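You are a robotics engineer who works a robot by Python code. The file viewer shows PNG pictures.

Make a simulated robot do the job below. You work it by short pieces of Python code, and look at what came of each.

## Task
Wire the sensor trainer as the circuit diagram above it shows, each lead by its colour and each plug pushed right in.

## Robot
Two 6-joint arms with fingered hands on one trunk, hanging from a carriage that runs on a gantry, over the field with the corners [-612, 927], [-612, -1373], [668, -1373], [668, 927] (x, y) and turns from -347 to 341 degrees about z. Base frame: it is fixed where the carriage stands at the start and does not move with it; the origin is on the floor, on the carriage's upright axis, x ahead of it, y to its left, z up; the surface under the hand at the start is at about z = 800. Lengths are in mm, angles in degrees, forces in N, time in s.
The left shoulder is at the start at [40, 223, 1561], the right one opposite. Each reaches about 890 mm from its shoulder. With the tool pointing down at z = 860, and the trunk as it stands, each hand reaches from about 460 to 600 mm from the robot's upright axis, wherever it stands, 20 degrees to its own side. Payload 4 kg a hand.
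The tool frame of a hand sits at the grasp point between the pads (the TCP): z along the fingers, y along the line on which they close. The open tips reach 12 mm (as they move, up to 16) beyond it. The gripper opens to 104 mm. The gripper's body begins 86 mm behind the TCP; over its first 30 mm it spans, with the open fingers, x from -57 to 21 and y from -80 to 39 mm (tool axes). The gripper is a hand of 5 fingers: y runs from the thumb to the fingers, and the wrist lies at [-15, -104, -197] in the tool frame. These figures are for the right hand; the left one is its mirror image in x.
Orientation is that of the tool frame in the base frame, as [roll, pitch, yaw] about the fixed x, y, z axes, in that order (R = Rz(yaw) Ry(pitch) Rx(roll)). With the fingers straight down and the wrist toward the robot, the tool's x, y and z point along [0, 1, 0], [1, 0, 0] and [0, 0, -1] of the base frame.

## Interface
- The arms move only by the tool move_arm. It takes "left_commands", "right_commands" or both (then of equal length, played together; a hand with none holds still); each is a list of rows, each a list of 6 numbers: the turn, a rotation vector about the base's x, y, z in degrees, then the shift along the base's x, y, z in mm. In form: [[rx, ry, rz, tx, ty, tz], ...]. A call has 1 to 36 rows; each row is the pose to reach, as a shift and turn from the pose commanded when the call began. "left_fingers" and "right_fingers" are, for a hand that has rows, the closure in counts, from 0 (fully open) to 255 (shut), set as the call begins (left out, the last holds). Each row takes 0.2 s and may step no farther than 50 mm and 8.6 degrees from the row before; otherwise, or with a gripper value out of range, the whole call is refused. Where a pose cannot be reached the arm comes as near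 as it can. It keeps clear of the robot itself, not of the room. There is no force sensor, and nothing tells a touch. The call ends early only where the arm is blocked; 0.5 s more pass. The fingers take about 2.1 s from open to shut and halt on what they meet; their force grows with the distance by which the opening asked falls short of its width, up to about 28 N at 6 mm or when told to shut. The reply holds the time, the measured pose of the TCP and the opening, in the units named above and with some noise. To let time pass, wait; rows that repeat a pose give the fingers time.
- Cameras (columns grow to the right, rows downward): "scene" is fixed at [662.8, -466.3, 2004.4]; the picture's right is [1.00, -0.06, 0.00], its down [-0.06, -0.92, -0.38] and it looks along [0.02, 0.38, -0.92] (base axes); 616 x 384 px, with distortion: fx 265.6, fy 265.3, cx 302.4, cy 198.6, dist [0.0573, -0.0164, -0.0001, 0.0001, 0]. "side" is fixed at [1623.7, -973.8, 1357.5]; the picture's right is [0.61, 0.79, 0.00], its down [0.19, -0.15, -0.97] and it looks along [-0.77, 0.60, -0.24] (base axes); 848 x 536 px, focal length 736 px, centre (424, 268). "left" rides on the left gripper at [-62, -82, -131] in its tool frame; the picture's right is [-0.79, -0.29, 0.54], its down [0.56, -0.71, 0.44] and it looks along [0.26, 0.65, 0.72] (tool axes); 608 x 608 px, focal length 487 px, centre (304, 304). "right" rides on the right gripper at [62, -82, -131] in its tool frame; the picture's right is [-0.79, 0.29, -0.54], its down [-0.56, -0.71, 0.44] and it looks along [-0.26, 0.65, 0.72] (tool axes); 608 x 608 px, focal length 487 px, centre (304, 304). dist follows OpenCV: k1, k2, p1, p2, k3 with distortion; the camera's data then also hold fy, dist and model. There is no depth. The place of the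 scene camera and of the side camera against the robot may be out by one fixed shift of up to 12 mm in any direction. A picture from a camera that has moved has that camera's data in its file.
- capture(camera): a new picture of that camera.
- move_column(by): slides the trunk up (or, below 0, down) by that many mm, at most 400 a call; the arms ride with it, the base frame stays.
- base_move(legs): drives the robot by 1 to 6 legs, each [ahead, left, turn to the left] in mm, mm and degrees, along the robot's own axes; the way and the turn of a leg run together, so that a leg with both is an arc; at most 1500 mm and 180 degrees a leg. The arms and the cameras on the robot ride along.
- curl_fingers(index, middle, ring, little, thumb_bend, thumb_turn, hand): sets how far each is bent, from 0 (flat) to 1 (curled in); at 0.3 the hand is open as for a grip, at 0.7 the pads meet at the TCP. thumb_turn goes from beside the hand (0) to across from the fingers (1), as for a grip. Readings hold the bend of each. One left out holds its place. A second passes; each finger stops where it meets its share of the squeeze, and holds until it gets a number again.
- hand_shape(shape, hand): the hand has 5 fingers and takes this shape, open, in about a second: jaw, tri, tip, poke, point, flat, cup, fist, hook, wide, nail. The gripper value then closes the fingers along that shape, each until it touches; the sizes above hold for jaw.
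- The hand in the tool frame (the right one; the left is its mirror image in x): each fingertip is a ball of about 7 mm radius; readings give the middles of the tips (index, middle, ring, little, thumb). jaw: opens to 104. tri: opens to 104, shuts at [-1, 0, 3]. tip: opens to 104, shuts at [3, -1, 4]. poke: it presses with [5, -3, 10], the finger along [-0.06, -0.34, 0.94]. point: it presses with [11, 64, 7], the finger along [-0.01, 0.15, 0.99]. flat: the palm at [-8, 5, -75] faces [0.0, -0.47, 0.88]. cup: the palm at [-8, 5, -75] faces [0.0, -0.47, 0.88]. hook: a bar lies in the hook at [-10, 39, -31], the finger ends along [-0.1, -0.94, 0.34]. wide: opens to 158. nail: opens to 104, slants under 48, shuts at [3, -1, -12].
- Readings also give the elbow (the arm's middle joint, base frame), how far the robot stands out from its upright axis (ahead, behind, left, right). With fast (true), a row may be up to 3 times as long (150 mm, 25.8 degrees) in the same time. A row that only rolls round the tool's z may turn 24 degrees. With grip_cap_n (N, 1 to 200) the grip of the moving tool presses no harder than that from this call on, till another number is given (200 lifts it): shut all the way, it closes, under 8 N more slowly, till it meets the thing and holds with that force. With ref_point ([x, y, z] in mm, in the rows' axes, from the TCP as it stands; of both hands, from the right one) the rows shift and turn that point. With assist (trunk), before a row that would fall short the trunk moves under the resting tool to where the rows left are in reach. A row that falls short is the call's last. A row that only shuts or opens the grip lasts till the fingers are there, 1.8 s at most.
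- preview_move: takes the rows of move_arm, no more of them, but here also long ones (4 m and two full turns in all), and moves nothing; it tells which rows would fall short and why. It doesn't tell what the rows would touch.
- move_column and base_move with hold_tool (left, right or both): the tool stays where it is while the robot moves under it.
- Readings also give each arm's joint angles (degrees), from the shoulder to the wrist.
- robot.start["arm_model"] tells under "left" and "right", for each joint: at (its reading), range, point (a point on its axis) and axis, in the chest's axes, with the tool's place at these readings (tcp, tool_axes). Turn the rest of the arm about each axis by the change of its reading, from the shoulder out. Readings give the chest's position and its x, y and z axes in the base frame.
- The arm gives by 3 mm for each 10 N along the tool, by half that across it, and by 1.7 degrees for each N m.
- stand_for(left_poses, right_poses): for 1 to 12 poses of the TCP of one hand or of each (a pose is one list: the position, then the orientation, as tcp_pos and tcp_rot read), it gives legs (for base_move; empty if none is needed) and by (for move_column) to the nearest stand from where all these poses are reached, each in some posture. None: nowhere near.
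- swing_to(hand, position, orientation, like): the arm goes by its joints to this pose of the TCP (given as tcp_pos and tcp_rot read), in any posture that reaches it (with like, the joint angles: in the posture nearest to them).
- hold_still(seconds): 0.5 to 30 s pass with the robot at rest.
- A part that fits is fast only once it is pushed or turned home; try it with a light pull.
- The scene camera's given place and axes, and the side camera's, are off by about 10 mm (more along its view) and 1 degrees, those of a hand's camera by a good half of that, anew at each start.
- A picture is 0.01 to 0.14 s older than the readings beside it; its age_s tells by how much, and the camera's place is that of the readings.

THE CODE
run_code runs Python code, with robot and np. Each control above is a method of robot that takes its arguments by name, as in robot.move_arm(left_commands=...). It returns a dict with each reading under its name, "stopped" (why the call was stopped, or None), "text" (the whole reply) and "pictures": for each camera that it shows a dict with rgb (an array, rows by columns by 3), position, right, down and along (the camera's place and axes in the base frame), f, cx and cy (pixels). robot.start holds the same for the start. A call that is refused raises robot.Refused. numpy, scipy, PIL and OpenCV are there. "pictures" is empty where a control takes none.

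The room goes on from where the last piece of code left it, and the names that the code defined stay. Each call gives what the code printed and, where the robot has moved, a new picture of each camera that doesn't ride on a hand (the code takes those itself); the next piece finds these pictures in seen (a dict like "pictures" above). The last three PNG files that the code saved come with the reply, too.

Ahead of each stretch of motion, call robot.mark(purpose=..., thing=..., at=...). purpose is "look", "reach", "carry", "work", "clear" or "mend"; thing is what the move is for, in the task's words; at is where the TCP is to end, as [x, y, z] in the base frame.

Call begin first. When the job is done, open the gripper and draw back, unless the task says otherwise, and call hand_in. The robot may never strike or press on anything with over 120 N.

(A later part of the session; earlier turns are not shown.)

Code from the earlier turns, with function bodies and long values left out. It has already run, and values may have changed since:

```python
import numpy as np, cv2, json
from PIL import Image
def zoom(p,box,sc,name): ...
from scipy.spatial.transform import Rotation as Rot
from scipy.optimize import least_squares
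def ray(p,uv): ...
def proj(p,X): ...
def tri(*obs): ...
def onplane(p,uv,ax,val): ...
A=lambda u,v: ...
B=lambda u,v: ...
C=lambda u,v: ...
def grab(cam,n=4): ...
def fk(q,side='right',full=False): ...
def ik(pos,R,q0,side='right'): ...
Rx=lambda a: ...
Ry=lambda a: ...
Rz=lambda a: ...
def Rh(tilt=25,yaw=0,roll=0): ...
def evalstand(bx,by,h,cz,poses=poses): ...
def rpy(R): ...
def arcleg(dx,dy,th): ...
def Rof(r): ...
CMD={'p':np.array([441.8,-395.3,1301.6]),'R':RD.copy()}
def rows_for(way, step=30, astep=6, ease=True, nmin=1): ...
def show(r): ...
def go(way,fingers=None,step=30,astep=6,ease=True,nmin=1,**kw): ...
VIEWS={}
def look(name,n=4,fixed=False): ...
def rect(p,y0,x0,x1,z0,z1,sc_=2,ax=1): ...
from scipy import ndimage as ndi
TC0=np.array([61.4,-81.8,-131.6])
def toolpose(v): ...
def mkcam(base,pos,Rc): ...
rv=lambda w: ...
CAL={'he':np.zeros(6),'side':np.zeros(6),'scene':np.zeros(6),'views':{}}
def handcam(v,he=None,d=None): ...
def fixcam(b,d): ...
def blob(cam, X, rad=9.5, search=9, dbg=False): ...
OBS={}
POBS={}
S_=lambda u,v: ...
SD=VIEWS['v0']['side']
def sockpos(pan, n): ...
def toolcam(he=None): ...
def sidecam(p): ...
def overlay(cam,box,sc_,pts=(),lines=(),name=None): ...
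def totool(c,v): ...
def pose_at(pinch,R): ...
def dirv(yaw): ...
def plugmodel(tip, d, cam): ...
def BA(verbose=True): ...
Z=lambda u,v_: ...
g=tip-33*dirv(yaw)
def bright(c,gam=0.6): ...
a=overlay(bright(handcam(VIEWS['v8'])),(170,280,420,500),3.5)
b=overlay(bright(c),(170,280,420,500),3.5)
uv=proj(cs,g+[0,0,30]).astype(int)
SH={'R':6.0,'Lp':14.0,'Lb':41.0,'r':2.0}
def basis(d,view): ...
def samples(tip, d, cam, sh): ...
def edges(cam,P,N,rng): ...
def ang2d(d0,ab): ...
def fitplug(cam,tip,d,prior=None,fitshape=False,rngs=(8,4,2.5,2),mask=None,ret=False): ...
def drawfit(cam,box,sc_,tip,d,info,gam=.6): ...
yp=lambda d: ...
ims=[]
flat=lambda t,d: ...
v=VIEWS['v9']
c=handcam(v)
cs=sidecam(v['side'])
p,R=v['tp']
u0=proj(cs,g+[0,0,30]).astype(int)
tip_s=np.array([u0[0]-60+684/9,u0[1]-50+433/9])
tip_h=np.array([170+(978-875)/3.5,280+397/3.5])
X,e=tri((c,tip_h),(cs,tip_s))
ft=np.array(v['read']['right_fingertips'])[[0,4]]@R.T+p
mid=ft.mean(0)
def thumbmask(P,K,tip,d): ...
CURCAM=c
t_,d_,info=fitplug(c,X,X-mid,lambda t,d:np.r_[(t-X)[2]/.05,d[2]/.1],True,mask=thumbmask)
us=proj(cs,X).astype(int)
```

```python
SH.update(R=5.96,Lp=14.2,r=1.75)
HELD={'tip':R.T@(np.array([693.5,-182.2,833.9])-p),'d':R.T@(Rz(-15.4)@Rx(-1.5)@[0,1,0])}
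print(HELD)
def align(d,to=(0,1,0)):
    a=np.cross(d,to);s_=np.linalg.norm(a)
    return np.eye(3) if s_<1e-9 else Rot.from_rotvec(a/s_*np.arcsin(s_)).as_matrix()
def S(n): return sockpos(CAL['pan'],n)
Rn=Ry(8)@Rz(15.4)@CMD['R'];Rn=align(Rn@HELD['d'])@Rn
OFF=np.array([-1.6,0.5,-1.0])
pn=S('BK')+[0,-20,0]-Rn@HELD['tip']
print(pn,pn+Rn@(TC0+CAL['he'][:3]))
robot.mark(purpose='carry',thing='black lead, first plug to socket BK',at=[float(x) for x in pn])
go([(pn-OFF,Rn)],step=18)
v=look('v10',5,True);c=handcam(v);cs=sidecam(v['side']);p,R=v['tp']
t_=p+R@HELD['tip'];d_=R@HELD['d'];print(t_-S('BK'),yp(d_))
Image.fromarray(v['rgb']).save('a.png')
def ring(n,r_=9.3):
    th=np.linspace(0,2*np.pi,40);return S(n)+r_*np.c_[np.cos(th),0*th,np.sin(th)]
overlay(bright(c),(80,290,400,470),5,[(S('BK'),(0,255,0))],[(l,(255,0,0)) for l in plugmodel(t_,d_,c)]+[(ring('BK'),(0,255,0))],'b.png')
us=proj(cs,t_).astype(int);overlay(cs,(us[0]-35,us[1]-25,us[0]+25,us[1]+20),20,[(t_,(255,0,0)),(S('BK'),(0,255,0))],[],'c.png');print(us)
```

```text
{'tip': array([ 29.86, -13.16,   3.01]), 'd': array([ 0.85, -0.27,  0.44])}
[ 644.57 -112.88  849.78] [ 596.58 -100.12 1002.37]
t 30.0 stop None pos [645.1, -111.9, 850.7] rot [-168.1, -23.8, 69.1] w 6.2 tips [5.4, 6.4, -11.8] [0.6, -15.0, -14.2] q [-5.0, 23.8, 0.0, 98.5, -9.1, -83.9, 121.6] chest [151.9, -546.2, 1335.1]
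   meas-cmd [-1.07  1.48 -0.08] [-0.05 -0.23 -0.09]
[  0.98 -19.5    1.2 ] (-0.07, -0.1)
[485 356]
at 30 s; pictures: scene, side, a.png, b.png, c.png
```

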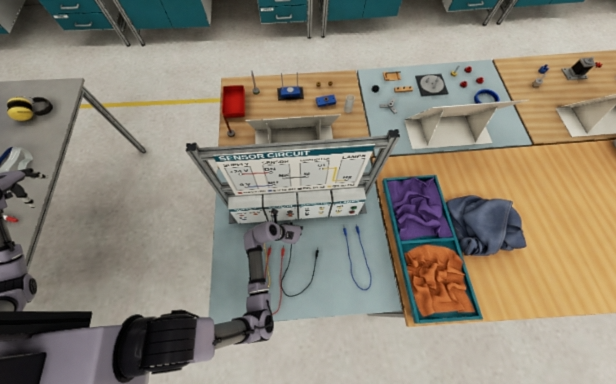

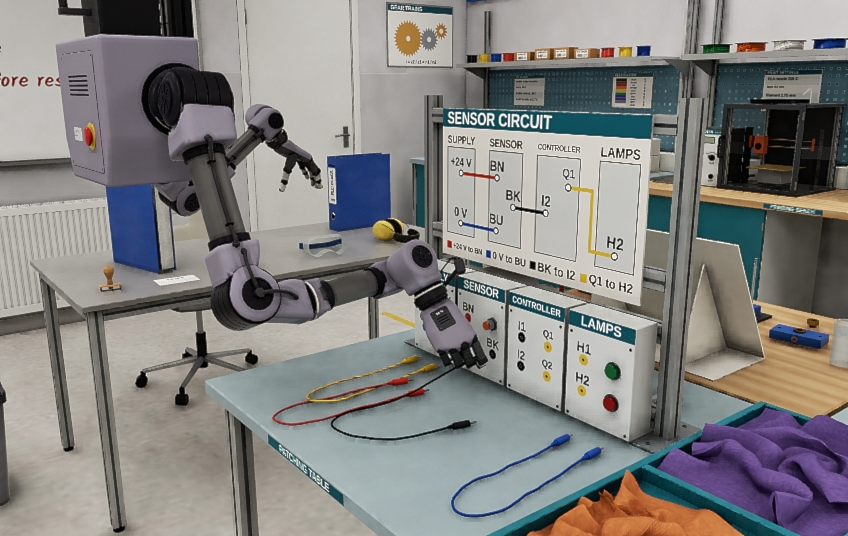

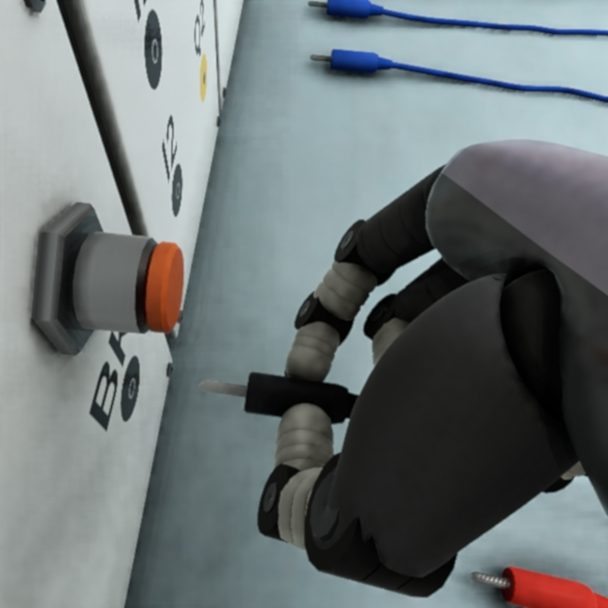

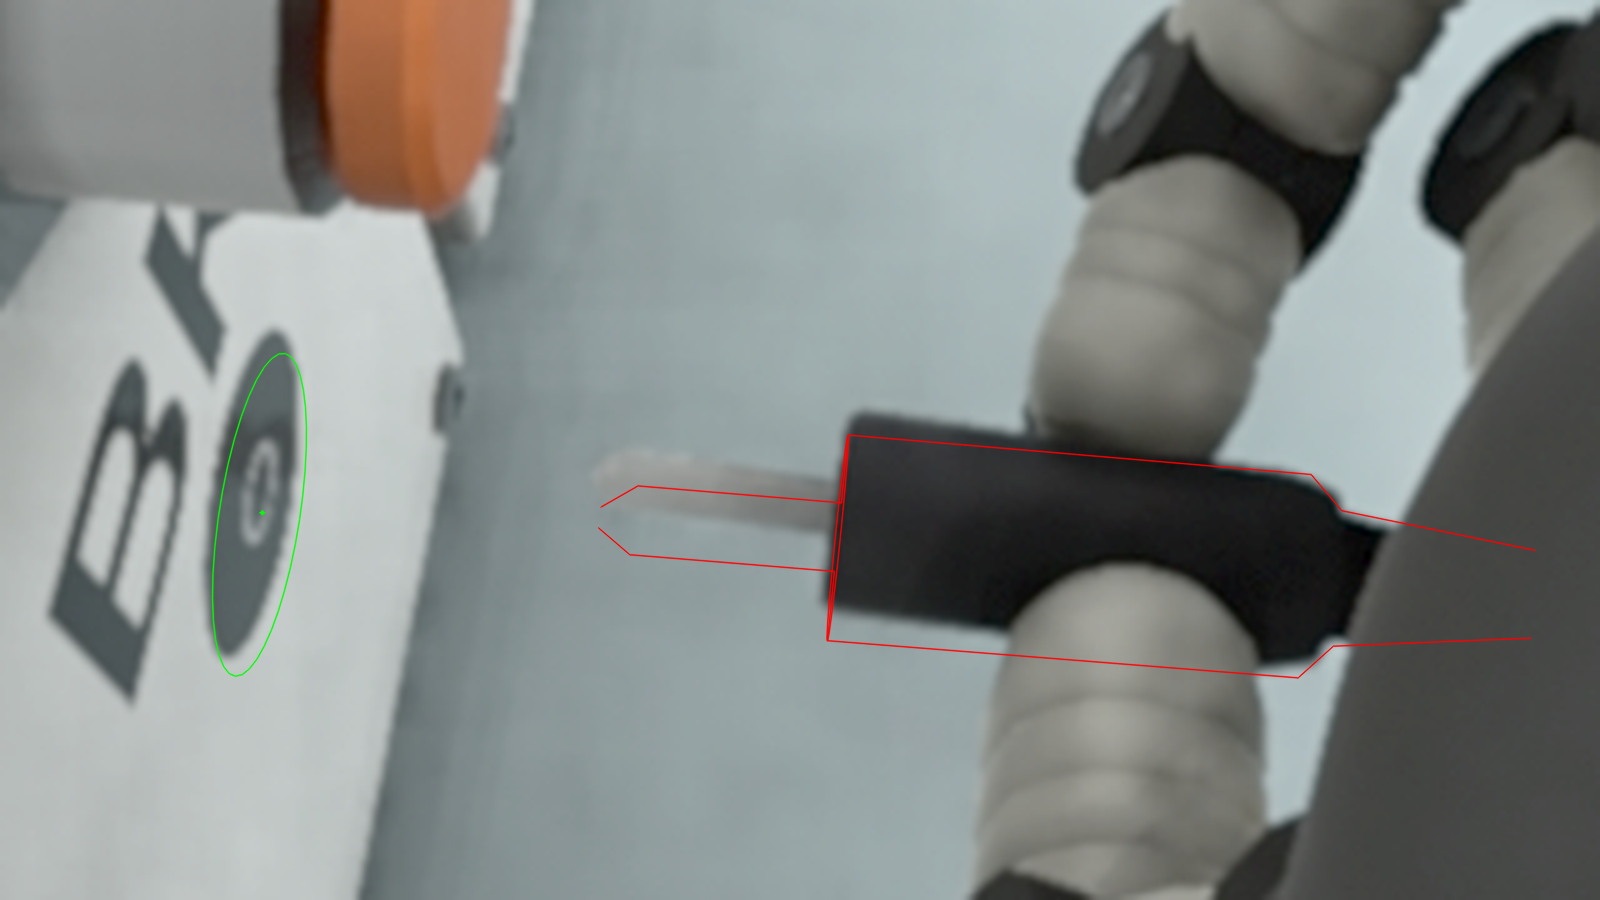

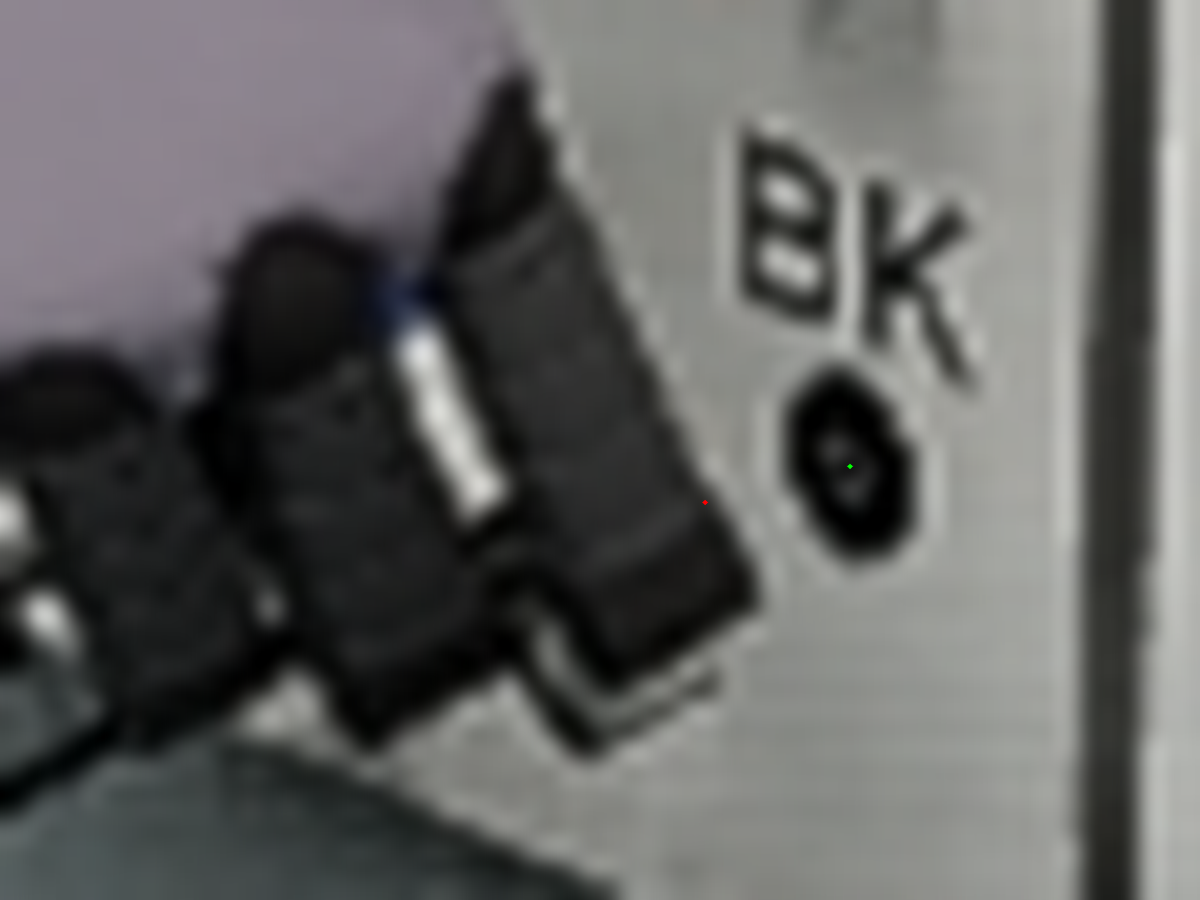

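```python
def addsock(k,names,search=5):
    c=handcam(VIEWS[k],d=CAL['views'].get(k))
    for n in names:
        b=blob(c,S(n),9.4,search)
        if b is not None: OBS[(k,n)]=b[0];print(k,n,b[0],b[1]-S(n),round(b[2],2),round(b[3],2),b[4])
        else: print(k,n,'none')
addsock('v10',['BK','I1','I2','Q2'],8)
zoom(VIEWS['v10'],(130,0,380,230),5,'a.png')
ims=[]
for k in('v9','v10'):
    im=Image.fromarray(bright(VIEWS[k],.7)['rgb']).crop((190,360,370,435)).resize((1620,675),Image.BICUBIC);ims.append(np.array(im))
Image.fromarray(np.vstack(ims)).save('b.png')
```

```text
v10 BK [130.85 388.53] [0.29 0.   2.73] 9.15 0.13 72
v10 I1 [153.84  51.4 ] [-0.2   0.    1.74] 9.24 0.11 60
v10 I2 [177.3 190.5] [-0.16  0.    2.3 ] 9.18 0.15 72
v10 Q2 [203.55  78.31] [-0.4   0.    2.04] 9.1 0.15 72
at 30 s; pictures: a.png, b.png
```

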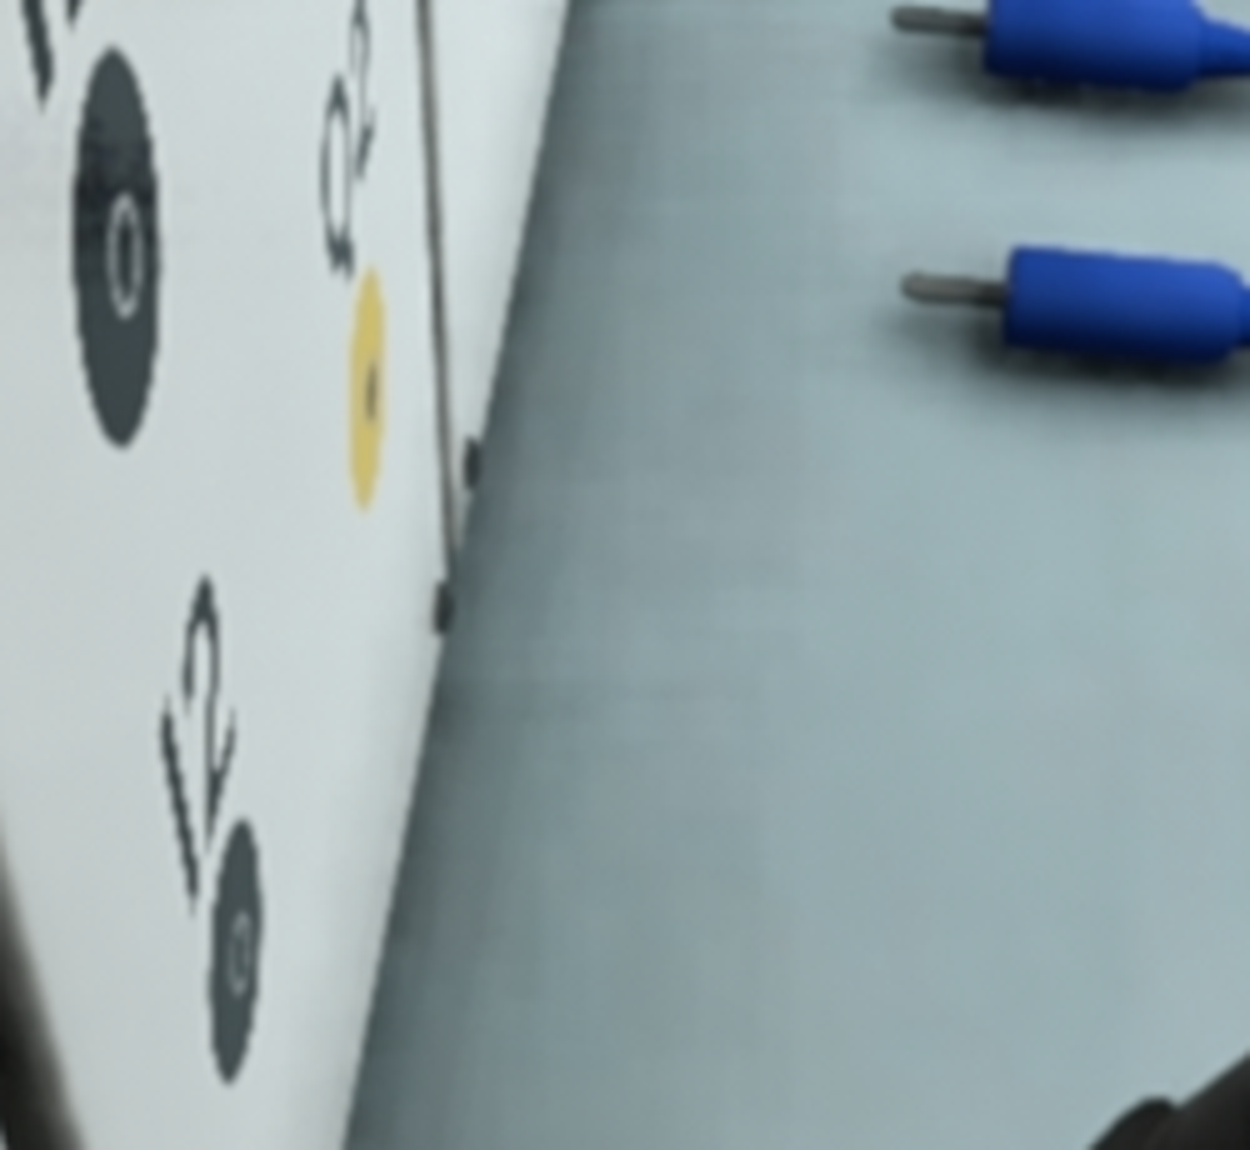

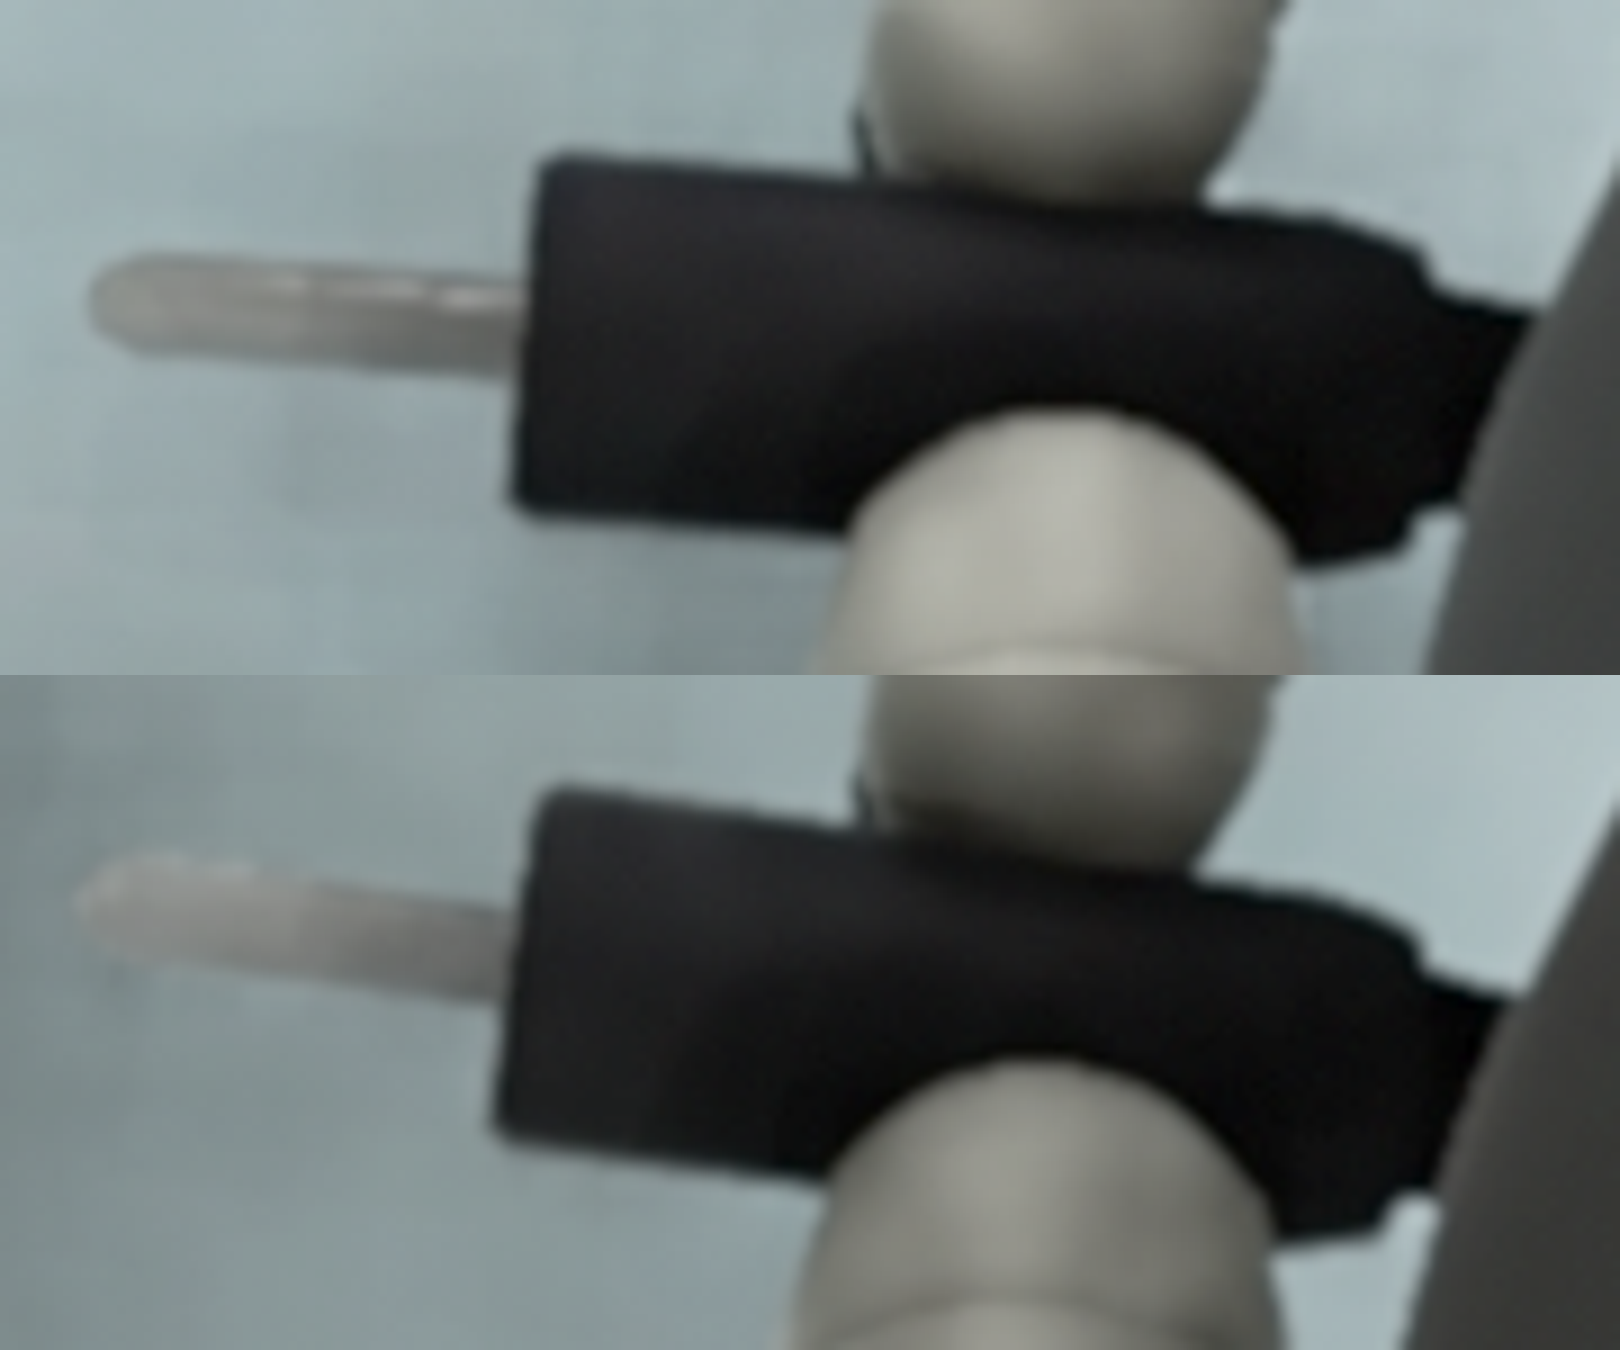

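```python
POBS[('v10','b1')]=np.array([130+900/5,286/5]);POBS[('v10','b2')]=np.array([130+890/5,17/5])
BA()
SH['Lb']=44.0
_samples0=samples
def samples(tip,d,cam,sh):
    P,N,K=_samples0(tip,d,cam,sh)
    o=cam['position'];n,m=basis(d,tip-o);m=m*np.sign((tip-o)@m);dist=abs((tip-o)@m)
    P=list(P);N=list(N);K=list(K)
    f=tip-sh['Lb']*d;side=1 if (o-f)@d<0 else -1
    for t_ in(-4.3,-4.0,4.0,4.3):
        P.append(f+t_*n+side*m*np.sqrt(4.9**2-t_*t_));N.append(-d);K.append(4)
    for sg in(1,-1):
        for a in(39.6,40.3):
            s_=sh['R']/dist;u=sg*n*np.sqrt(1-s_*s_)-m*s_
            P.append(tip-a*d+sh['R']*u);N.append(sg*n);K.append(0)
    return np.array(P),np.array(N),np.array(K)
def profile_widths(c,t_,d_):
    P,N,K=samples(t_,d_,c,SH);E,nn,gm=edges(c,P,N,2.5);res=np.sum((E-proj(c,P))*nn,1);a=(t_-P)@d_
    return a,K,res,gm
for k in('v9','v10'):
    v=VIEWS[k];c=handcam(v,d=CAL['views'].get(k));CURCAM=c;p,R=v['tp']
    t0=p+R@HELD['tip'];d0=R@HELD['d']
    def msk(P,K,tip,d):
        a=(tip-P)@d;uv=proj(CURCAM,P);ax=proj(CURCAM,tip-np.outer(a,d));low=uv[:,1]>ax[:,1]
        return np.where((K==0)&((low&(a>23.5)&(a<39.3))|(~low&(a>25)&(a<37))),0,1.)
    t_,d_,info=fitplug(c,t0,d0,lambda t,d:np.r_[(t-t0)/4,(d-d0)/.15],mask=msk,rngs=(10,5,2.5,2,2))
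    print(k,t_,yp(d_),info['sg'],'tool',R.T@(t_-p),R.T@d_)
    for kk in range(5): print('   ',kk,np.round(info['res'][(info['K']==kk)&(info['w']>0)],2))
    ims[k=='v10']=drawfit(c,(185,355,385,440),8,t_,d_,info)
Image.fromarray(np.vstack(ims)).save('a.png');print(S('BK'))
```

```text
finger [1.39 0.39]
finger [-1.12  1.31]
finger [-0.2  -1.09]
cost 15.195985860749355 204
he [-4.96  4.23  4.12 -0.01 -0.28 -0.03] [0.71 0.88 1.22 0.07 0.08 0.11]
side [-10.65   1.92  -0.    -0.14  -0.24   0.23] [3.41 4.2  3.31 0.12 0.19 0.12]
pan [432.35 492.29 570.58 642.48 718.67 782.77 862.69 861.17 916.08 -62.56  -0.12] [1.09 1.03 0.92 0.84 0.88 0.92 0.99 1.54 1.5  0.5  0.14]
zt 806.147067890829 1.582866659731649
{'k1': array([ 701.19, -184.1 ,  806.15]), 'k2': array([ 757.09, -205.15,  806.15]), 'r1': array([ 542.21, -175.95,  806.15]), 'r2': array([ 600.14, -183.14,  806.15]), 'b1': array([ 888.97, -111.46,  806.15]), 'b2': array([ 948.62, -107.37,  806.15]), 'y1': array([452.05, -86.65, 806.15]), 'y2': array([514.87, -88.94, 806.15])}
v1 [-0.16  0.41 -0.1   0.03 -0.02  0.08]
v10 [-0.49 -0.3  -0.6  -0.02  0.04  0.05]
v2 [ 0.09  0.14  0.54  0.01 -0.05 -0.03]
v3 [ 0.02  0.05 -0.01 -0.01  0.01 -0.02]
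v4 [ 0.43  0.09  0.04  0.    0.01 -0.03]
v5 [ 0.1  -0.27  0.18 -0.   -0.01  0.02]
v9 [ 694.22 -182.41  832.92] (-14.87, -0.77) [0.12 0.05 0.26 0.21 0.4 ] tool [ 29.64 -12.38   3.95] [ 0.86 -0.28  0.43]
    0 [-0.29 -0.22 -0.09  0.01 -0.16 -0.15 -0.05  0.05  2.25 -0.01  0.11 -0.03 -0.07 -0.05  0.06 -0.06 -0.11  0.01  0.05 -0.13 -0.03  0.07  0.5   0.13
  0.01]
    1 [ 0.1   0.14  0.05  0.04  0.26  0.32  0.12  0.16  0.27  0.25  0.16  0.25  0.04  0.05 -0.07 -0.14 -0.17 -0.12]
    2 [ 0.01 -0.16 -0.16 -0.11  0.02  0.06  0.22  0.29]
    3 [-0.07  0.11  0.01]
    4 [-0.09 -0.01  0.2   0.03]
v10 [644.97 -81.81 862.15] (-2.68, 2.41) [0.25 0.18 0.6  0.91 2.35] tool [ 30.43 -10.95   3.6 ] [ 0.89 -0.23  0.4 ]
    0 [ 0.03  0.    0.09 -0.02  0.11 -0.    0.15 -0.02  2.35  0.1  -0.01  0.12 -0.01  0.11 -0.05  0.13 -0.    0.17  0.27  0.26 -0.05  0.16 -0.05  0.28
  0.03 -0.07]
    1 [ 0.49  0.44  0.42  0.23  0.43  0.55  0.56  0.38  0.38 -0.34  2.04  1.42  0.63  0.27  0.2   0.29  0.22  0.31]
    2 [-0.24 -0.24 -0.05 -0.26  0.16  0.19  0.07  0.21]
    3 [-0.41 -0.69 -0.85]
    4 [-0.25 -0.01  0.01 -0.05]
[642.48 -62.44 861.17]
at 30 s; pictures: a.png
```

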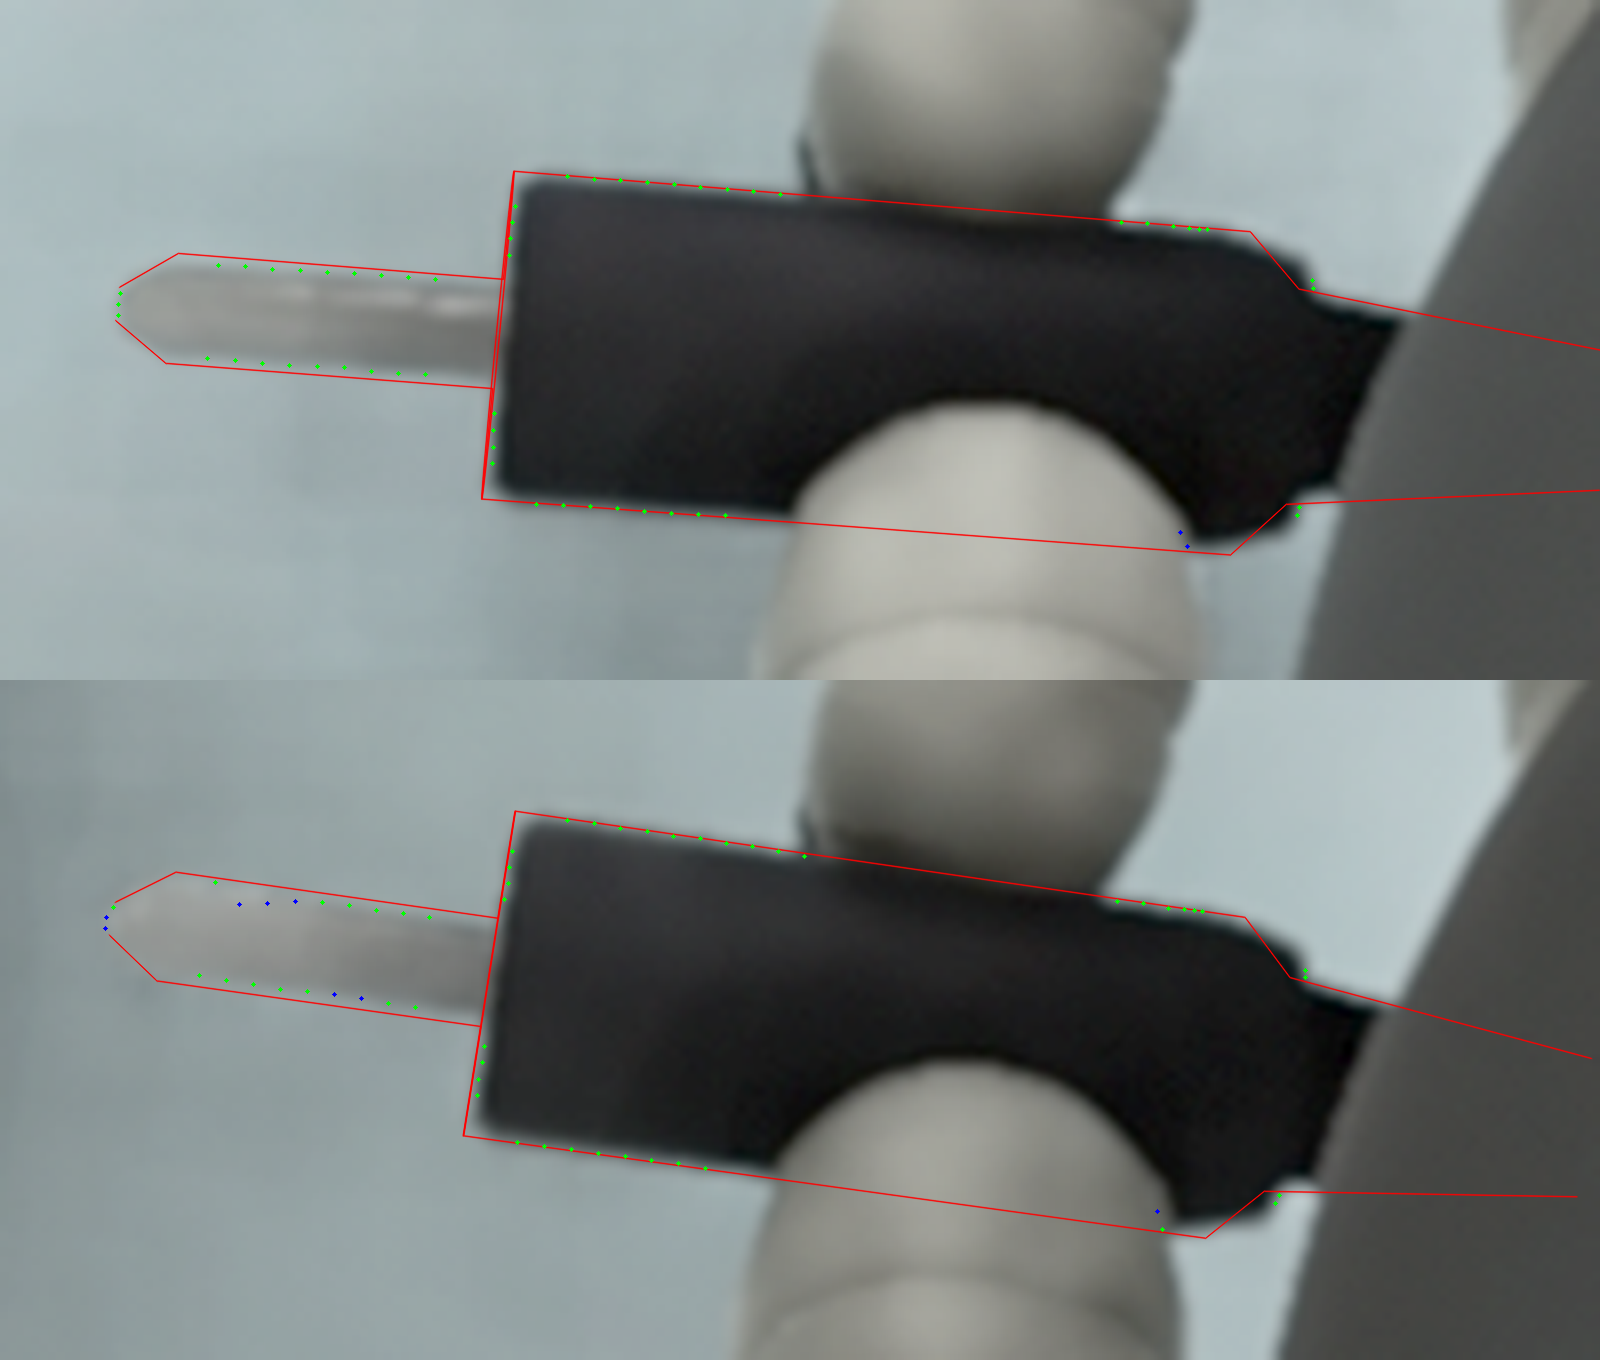

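```python
def msk(P,K,tip,d):
    a=(tip-P)@d;uv=proj(CURCAM,P);ax=proj(CURCAM,tip-np.outer(a,d));low=uv[:,1]>ax[:,1]
    return np.where((K==0)&((low&(a>23.5)&(a<39.9))|(~low&(a>25)&(a<37))),0,1.)
def servo(t_,d_,target,dto=(0,1,0),**kw):
    # rigid move that takes the measured tip/axis to the target, applied to the commanded pose
    dR=align(d_,dto);v_=CURV;p,R=v_['tp'];p=p+CAL['views'].get(v_['name'],np.zeros(6))[:3]
    pnew=np.array(target)+dR@(p-t_)
    return go([(CMD['p']+pnew-p,dR@CMD['R'])],**kw)
def pnp(k,names,search=5,verbose=True):
    # refine this view's hand pose on the sockets it shows
    v=VIEWS[k];c=handcam(v);L=[]
    for n in names:
        b=blob(c,S(n),9.3,search)
        if b is not None and abs(b[2]-9.2)<.7: L.append((n,b[0]));OBS[(k,n)]=b[0]
    def f(x):
        cam=handcam(v,d=x)
        return np.r_[np.ravel([(proj(cam,S(n))-uv)/.25 for n,uv in L]),x[:3]/.6,x[3:]/.08]
    sol=least_squares(f,np.zeros(6),loss='soft_l1',f_scale=2);CAL['views'][k]=sol.x
    if verbose: print('pnp',[n for n,_ in L],sol.x,np.round(sol.fun[:-6]*.25,2))
    return handcam(v,d=sol.x)
def measure(k,sock,others=(),n=4,draw=True,st=3.,sd_=.1):
    global CURCAM,CURV
    v=look(k,n,True) if k not in VIEWS else VIEWS[k];v['name']=k;CURV=v
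    c=pnp(k,[sock]+list(others)) if sock else handcam(v);CURCAM=c
    p,R=v['tp'];dv=CAL['views'].get(k,np.zeros(6));p=p+dv[:3];R=rv(dv[3:])@R
    t0=p+R@HELD['tip'];d0=R@HELD['d']
    t_,d_,info=fitplug(c,t0,d0,lambda t,d:np.r_[(t-t0)/st,(d-d0)/sd_],mask=msk,rngs=(10,5,2.5,2,2))
    v['plug']=(t_,d_);v['held']={'tip':R.T@(t_-p),'d':R.T@d_}
    print('plug',t_,yp(d_),'sg',info['sg'],'tool',v['held'],'prior',t0,yp(d0))
    if sock: print('tip-socket',t_-S(sock))
    if draw:
        im=drawfit(c,(130,320,390,450),6,t_,d_,info)
        if sock:
            q=(((proj(c,ring(sock))-[130,320])*6-.5)*16).astype(np.int32);cv2.polylines(im,[q],False,(0,255,0),1,cv2.LINE_AA,4)
        Image.fromarray(im).save('a.png')
    return t_,d_
CURV=VIEWS['v10'];CURV['name']='v10'
HELD={'tip':np.array([30.3,-10.8,3.9]),'d':np.array([.88,-.225,.42])};HELD['d']/=np.linalg.norm(HELD['d'])
robot.mark(purpose='carry',thing='black lead, first plug to socket BK',at=[float(x) for x in CMD['p']+[-2,15,-1]])
servo(np.array([645.1,-81.8,861.8]),Rz(-3)@Rx(1)@[0,1,0],S('BK')+[0,-4,0],step=8)
t_,d_=measure('v11','BK',['I1','I2','Q2'])
Image.fromarray(VIEWS['v11']['rgb']).save('b.png')
cs=sidecam(SD);us=proj(cs,t_).astype(int);overlay(sidecam(CURV['side']),(us[0]-50,us[1]-110,us[0]+30,us[1]+20),8,[(t_,(255,0,0))],[],'c.png');
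```

```text
t 30.9 stop None pos [644.5, -98.1, 850.0] rot [-168.2, -23.2, 72.2] w 6.3 tips [5.4, 6.4, -11.8] [0.6, -15.0, -14.2] q [-2.7, 23.4, 0.0, 96.2, -8.6, -82.5, 118.0] chest [151.9, -546.1, 1335.1]
   meas-cmd [-0.68  0.07 -0.69] [ 0.36 -0.11 -0.03]
pnp ['BK', 'I1', 'I2', 'Q2'] [ 0.35 -0.03  0.64 -0.04  0.02 -0.01] [ 0.04 -0.02 -0.11 -0.1   0.04  0.07  0.08  0.07]
plug [643.39 -66.7  861.13] (-0.39, 1.44) sg [0.1  0.02 0.27 0.19 0.42] tool {'tip': array([ 31.05, -10.23,   3.42]), 'd': array([ 0.89, -0.22,  0.41])} prior [642.59 -67.02 860.5 ] (-0.08, 0.64)
tip-socket [ 0.9  -4.26 -0.05]
at 31 s; pictures: scene, side, a.png, b.png, c.png
```

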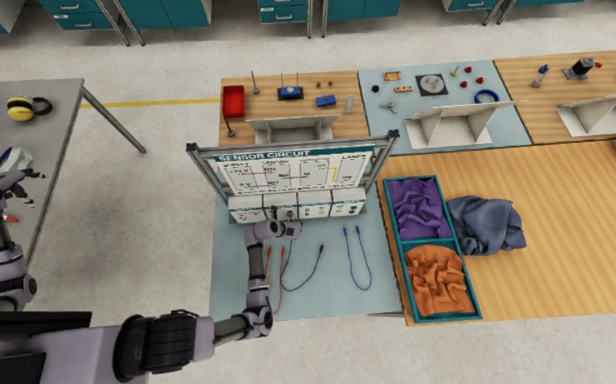

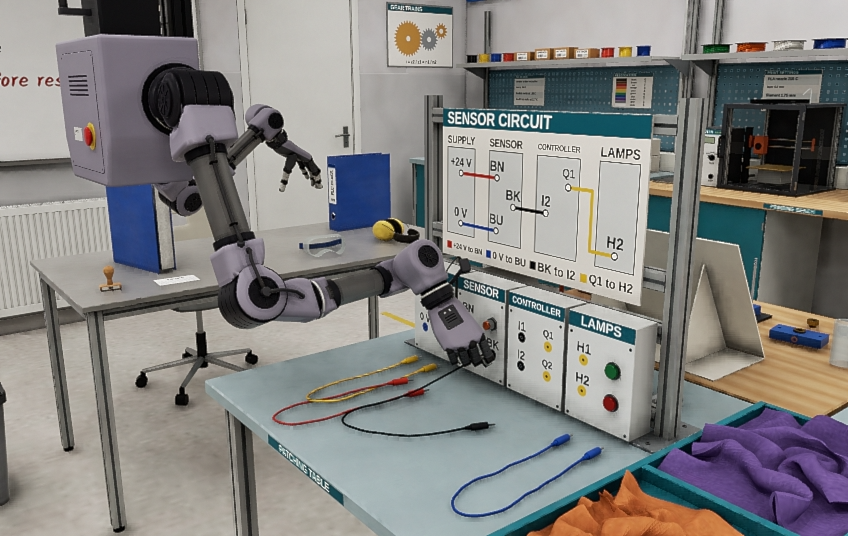

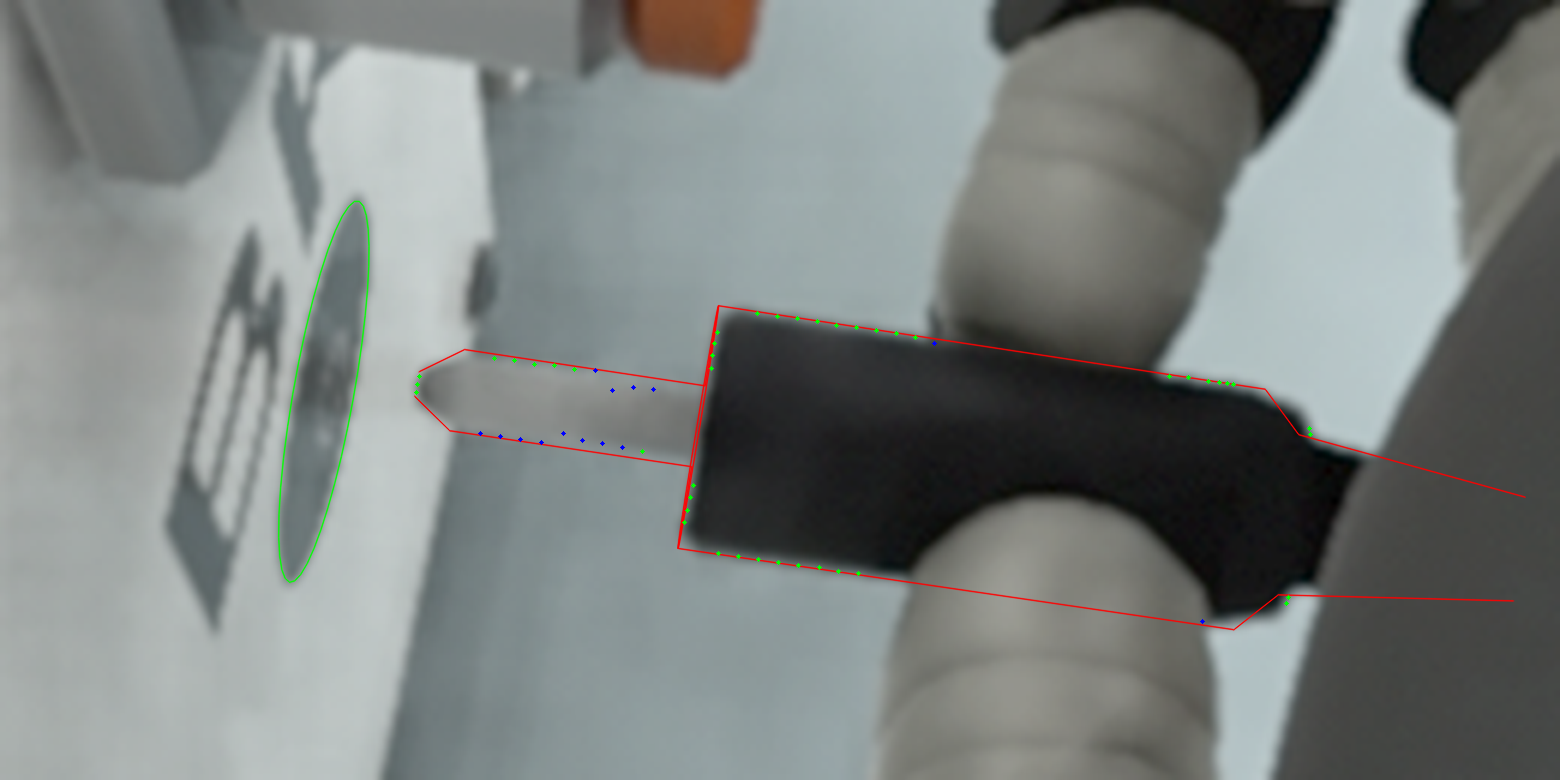

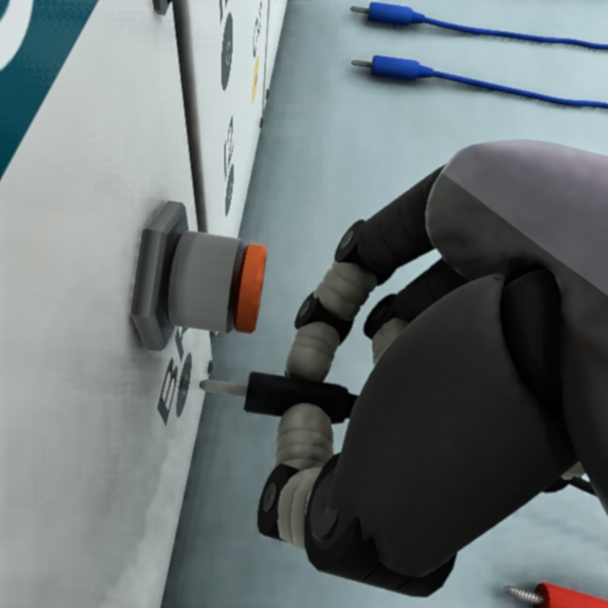

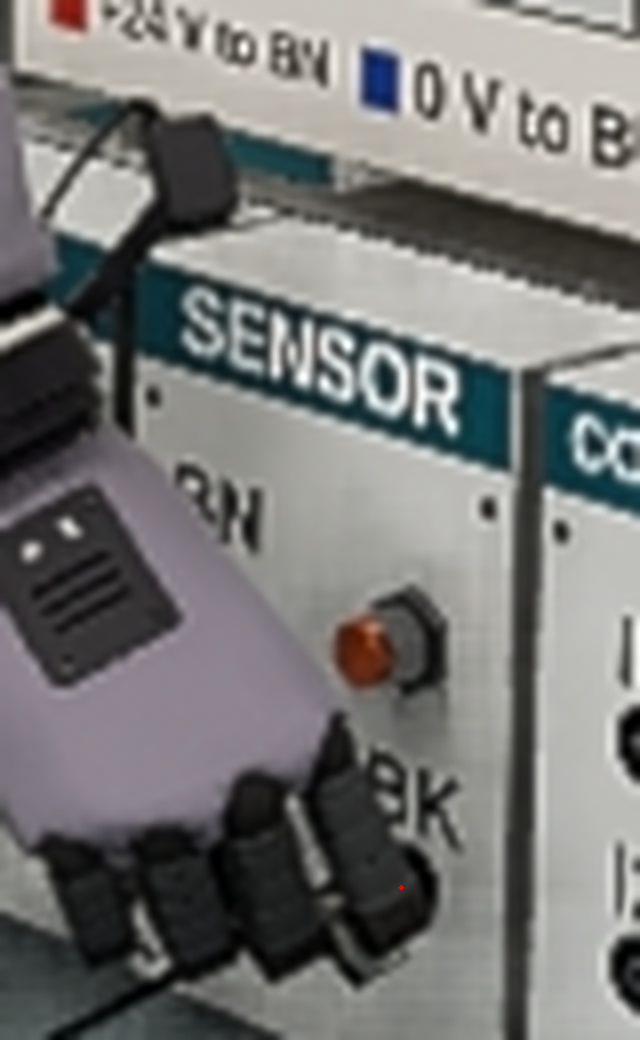

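```python
HELD=dict(CURV['held'])
robot.mark(purpose='work',thing='black lead, push plug into BK',at=[float(x) for x in CMD['p']+[-.9,18.5,0]])
p0=CMD['p'].copy()
go([(p0+[-.9,2.5,0.05],CMD['R']),(p0+[-.9,9.3,0.05],CMD['R'])],step=2.6,ease=False)
t_,d_=measure('v12','BK',['I1','I2','Q2'])
Image.fromarray(VIEWS['v12']['rgb']).save('b.png')
```

```text
t 32.4 stop None pos [643.3, -90.2, 850.7] rot [-168.2, -23.2, 72.1] w 6.7 tips [5.4, 6.4, -11.8] [0.6, -13.8, -13.8] q [-0.9, 22.8, 0.0, 94.7, -9.2, -82.4, 117.3] chest [151.9, -546.5, 1335.1]
   meas-cmd [-0.98 -1.33 -0.04] [ 0.36 -0.11 -0.13]
pnp ['BK', 'I1', 'I2'] [ 0.49  0.77  0.09 -0.02  0.06  0.  ] [ 0.   -0.17 -0.03 -0.17  0.01  0.63]
plug [645.79 -60.47 852.12] (-5.02, -13.84) sg [0.11 0.05 0.25 0.23 0.53] tool {'tip': array([26.49, -5.27, 10.74]), 'd': array([ 0.78, -0.09,  0.62])} prior [642.91 -58.51 861.45] (-0.38, 1.44)
tip-socket [ 3.31  1.97 -9.05]
at 32 s; pictures: scene, side, a.png, b.png
```

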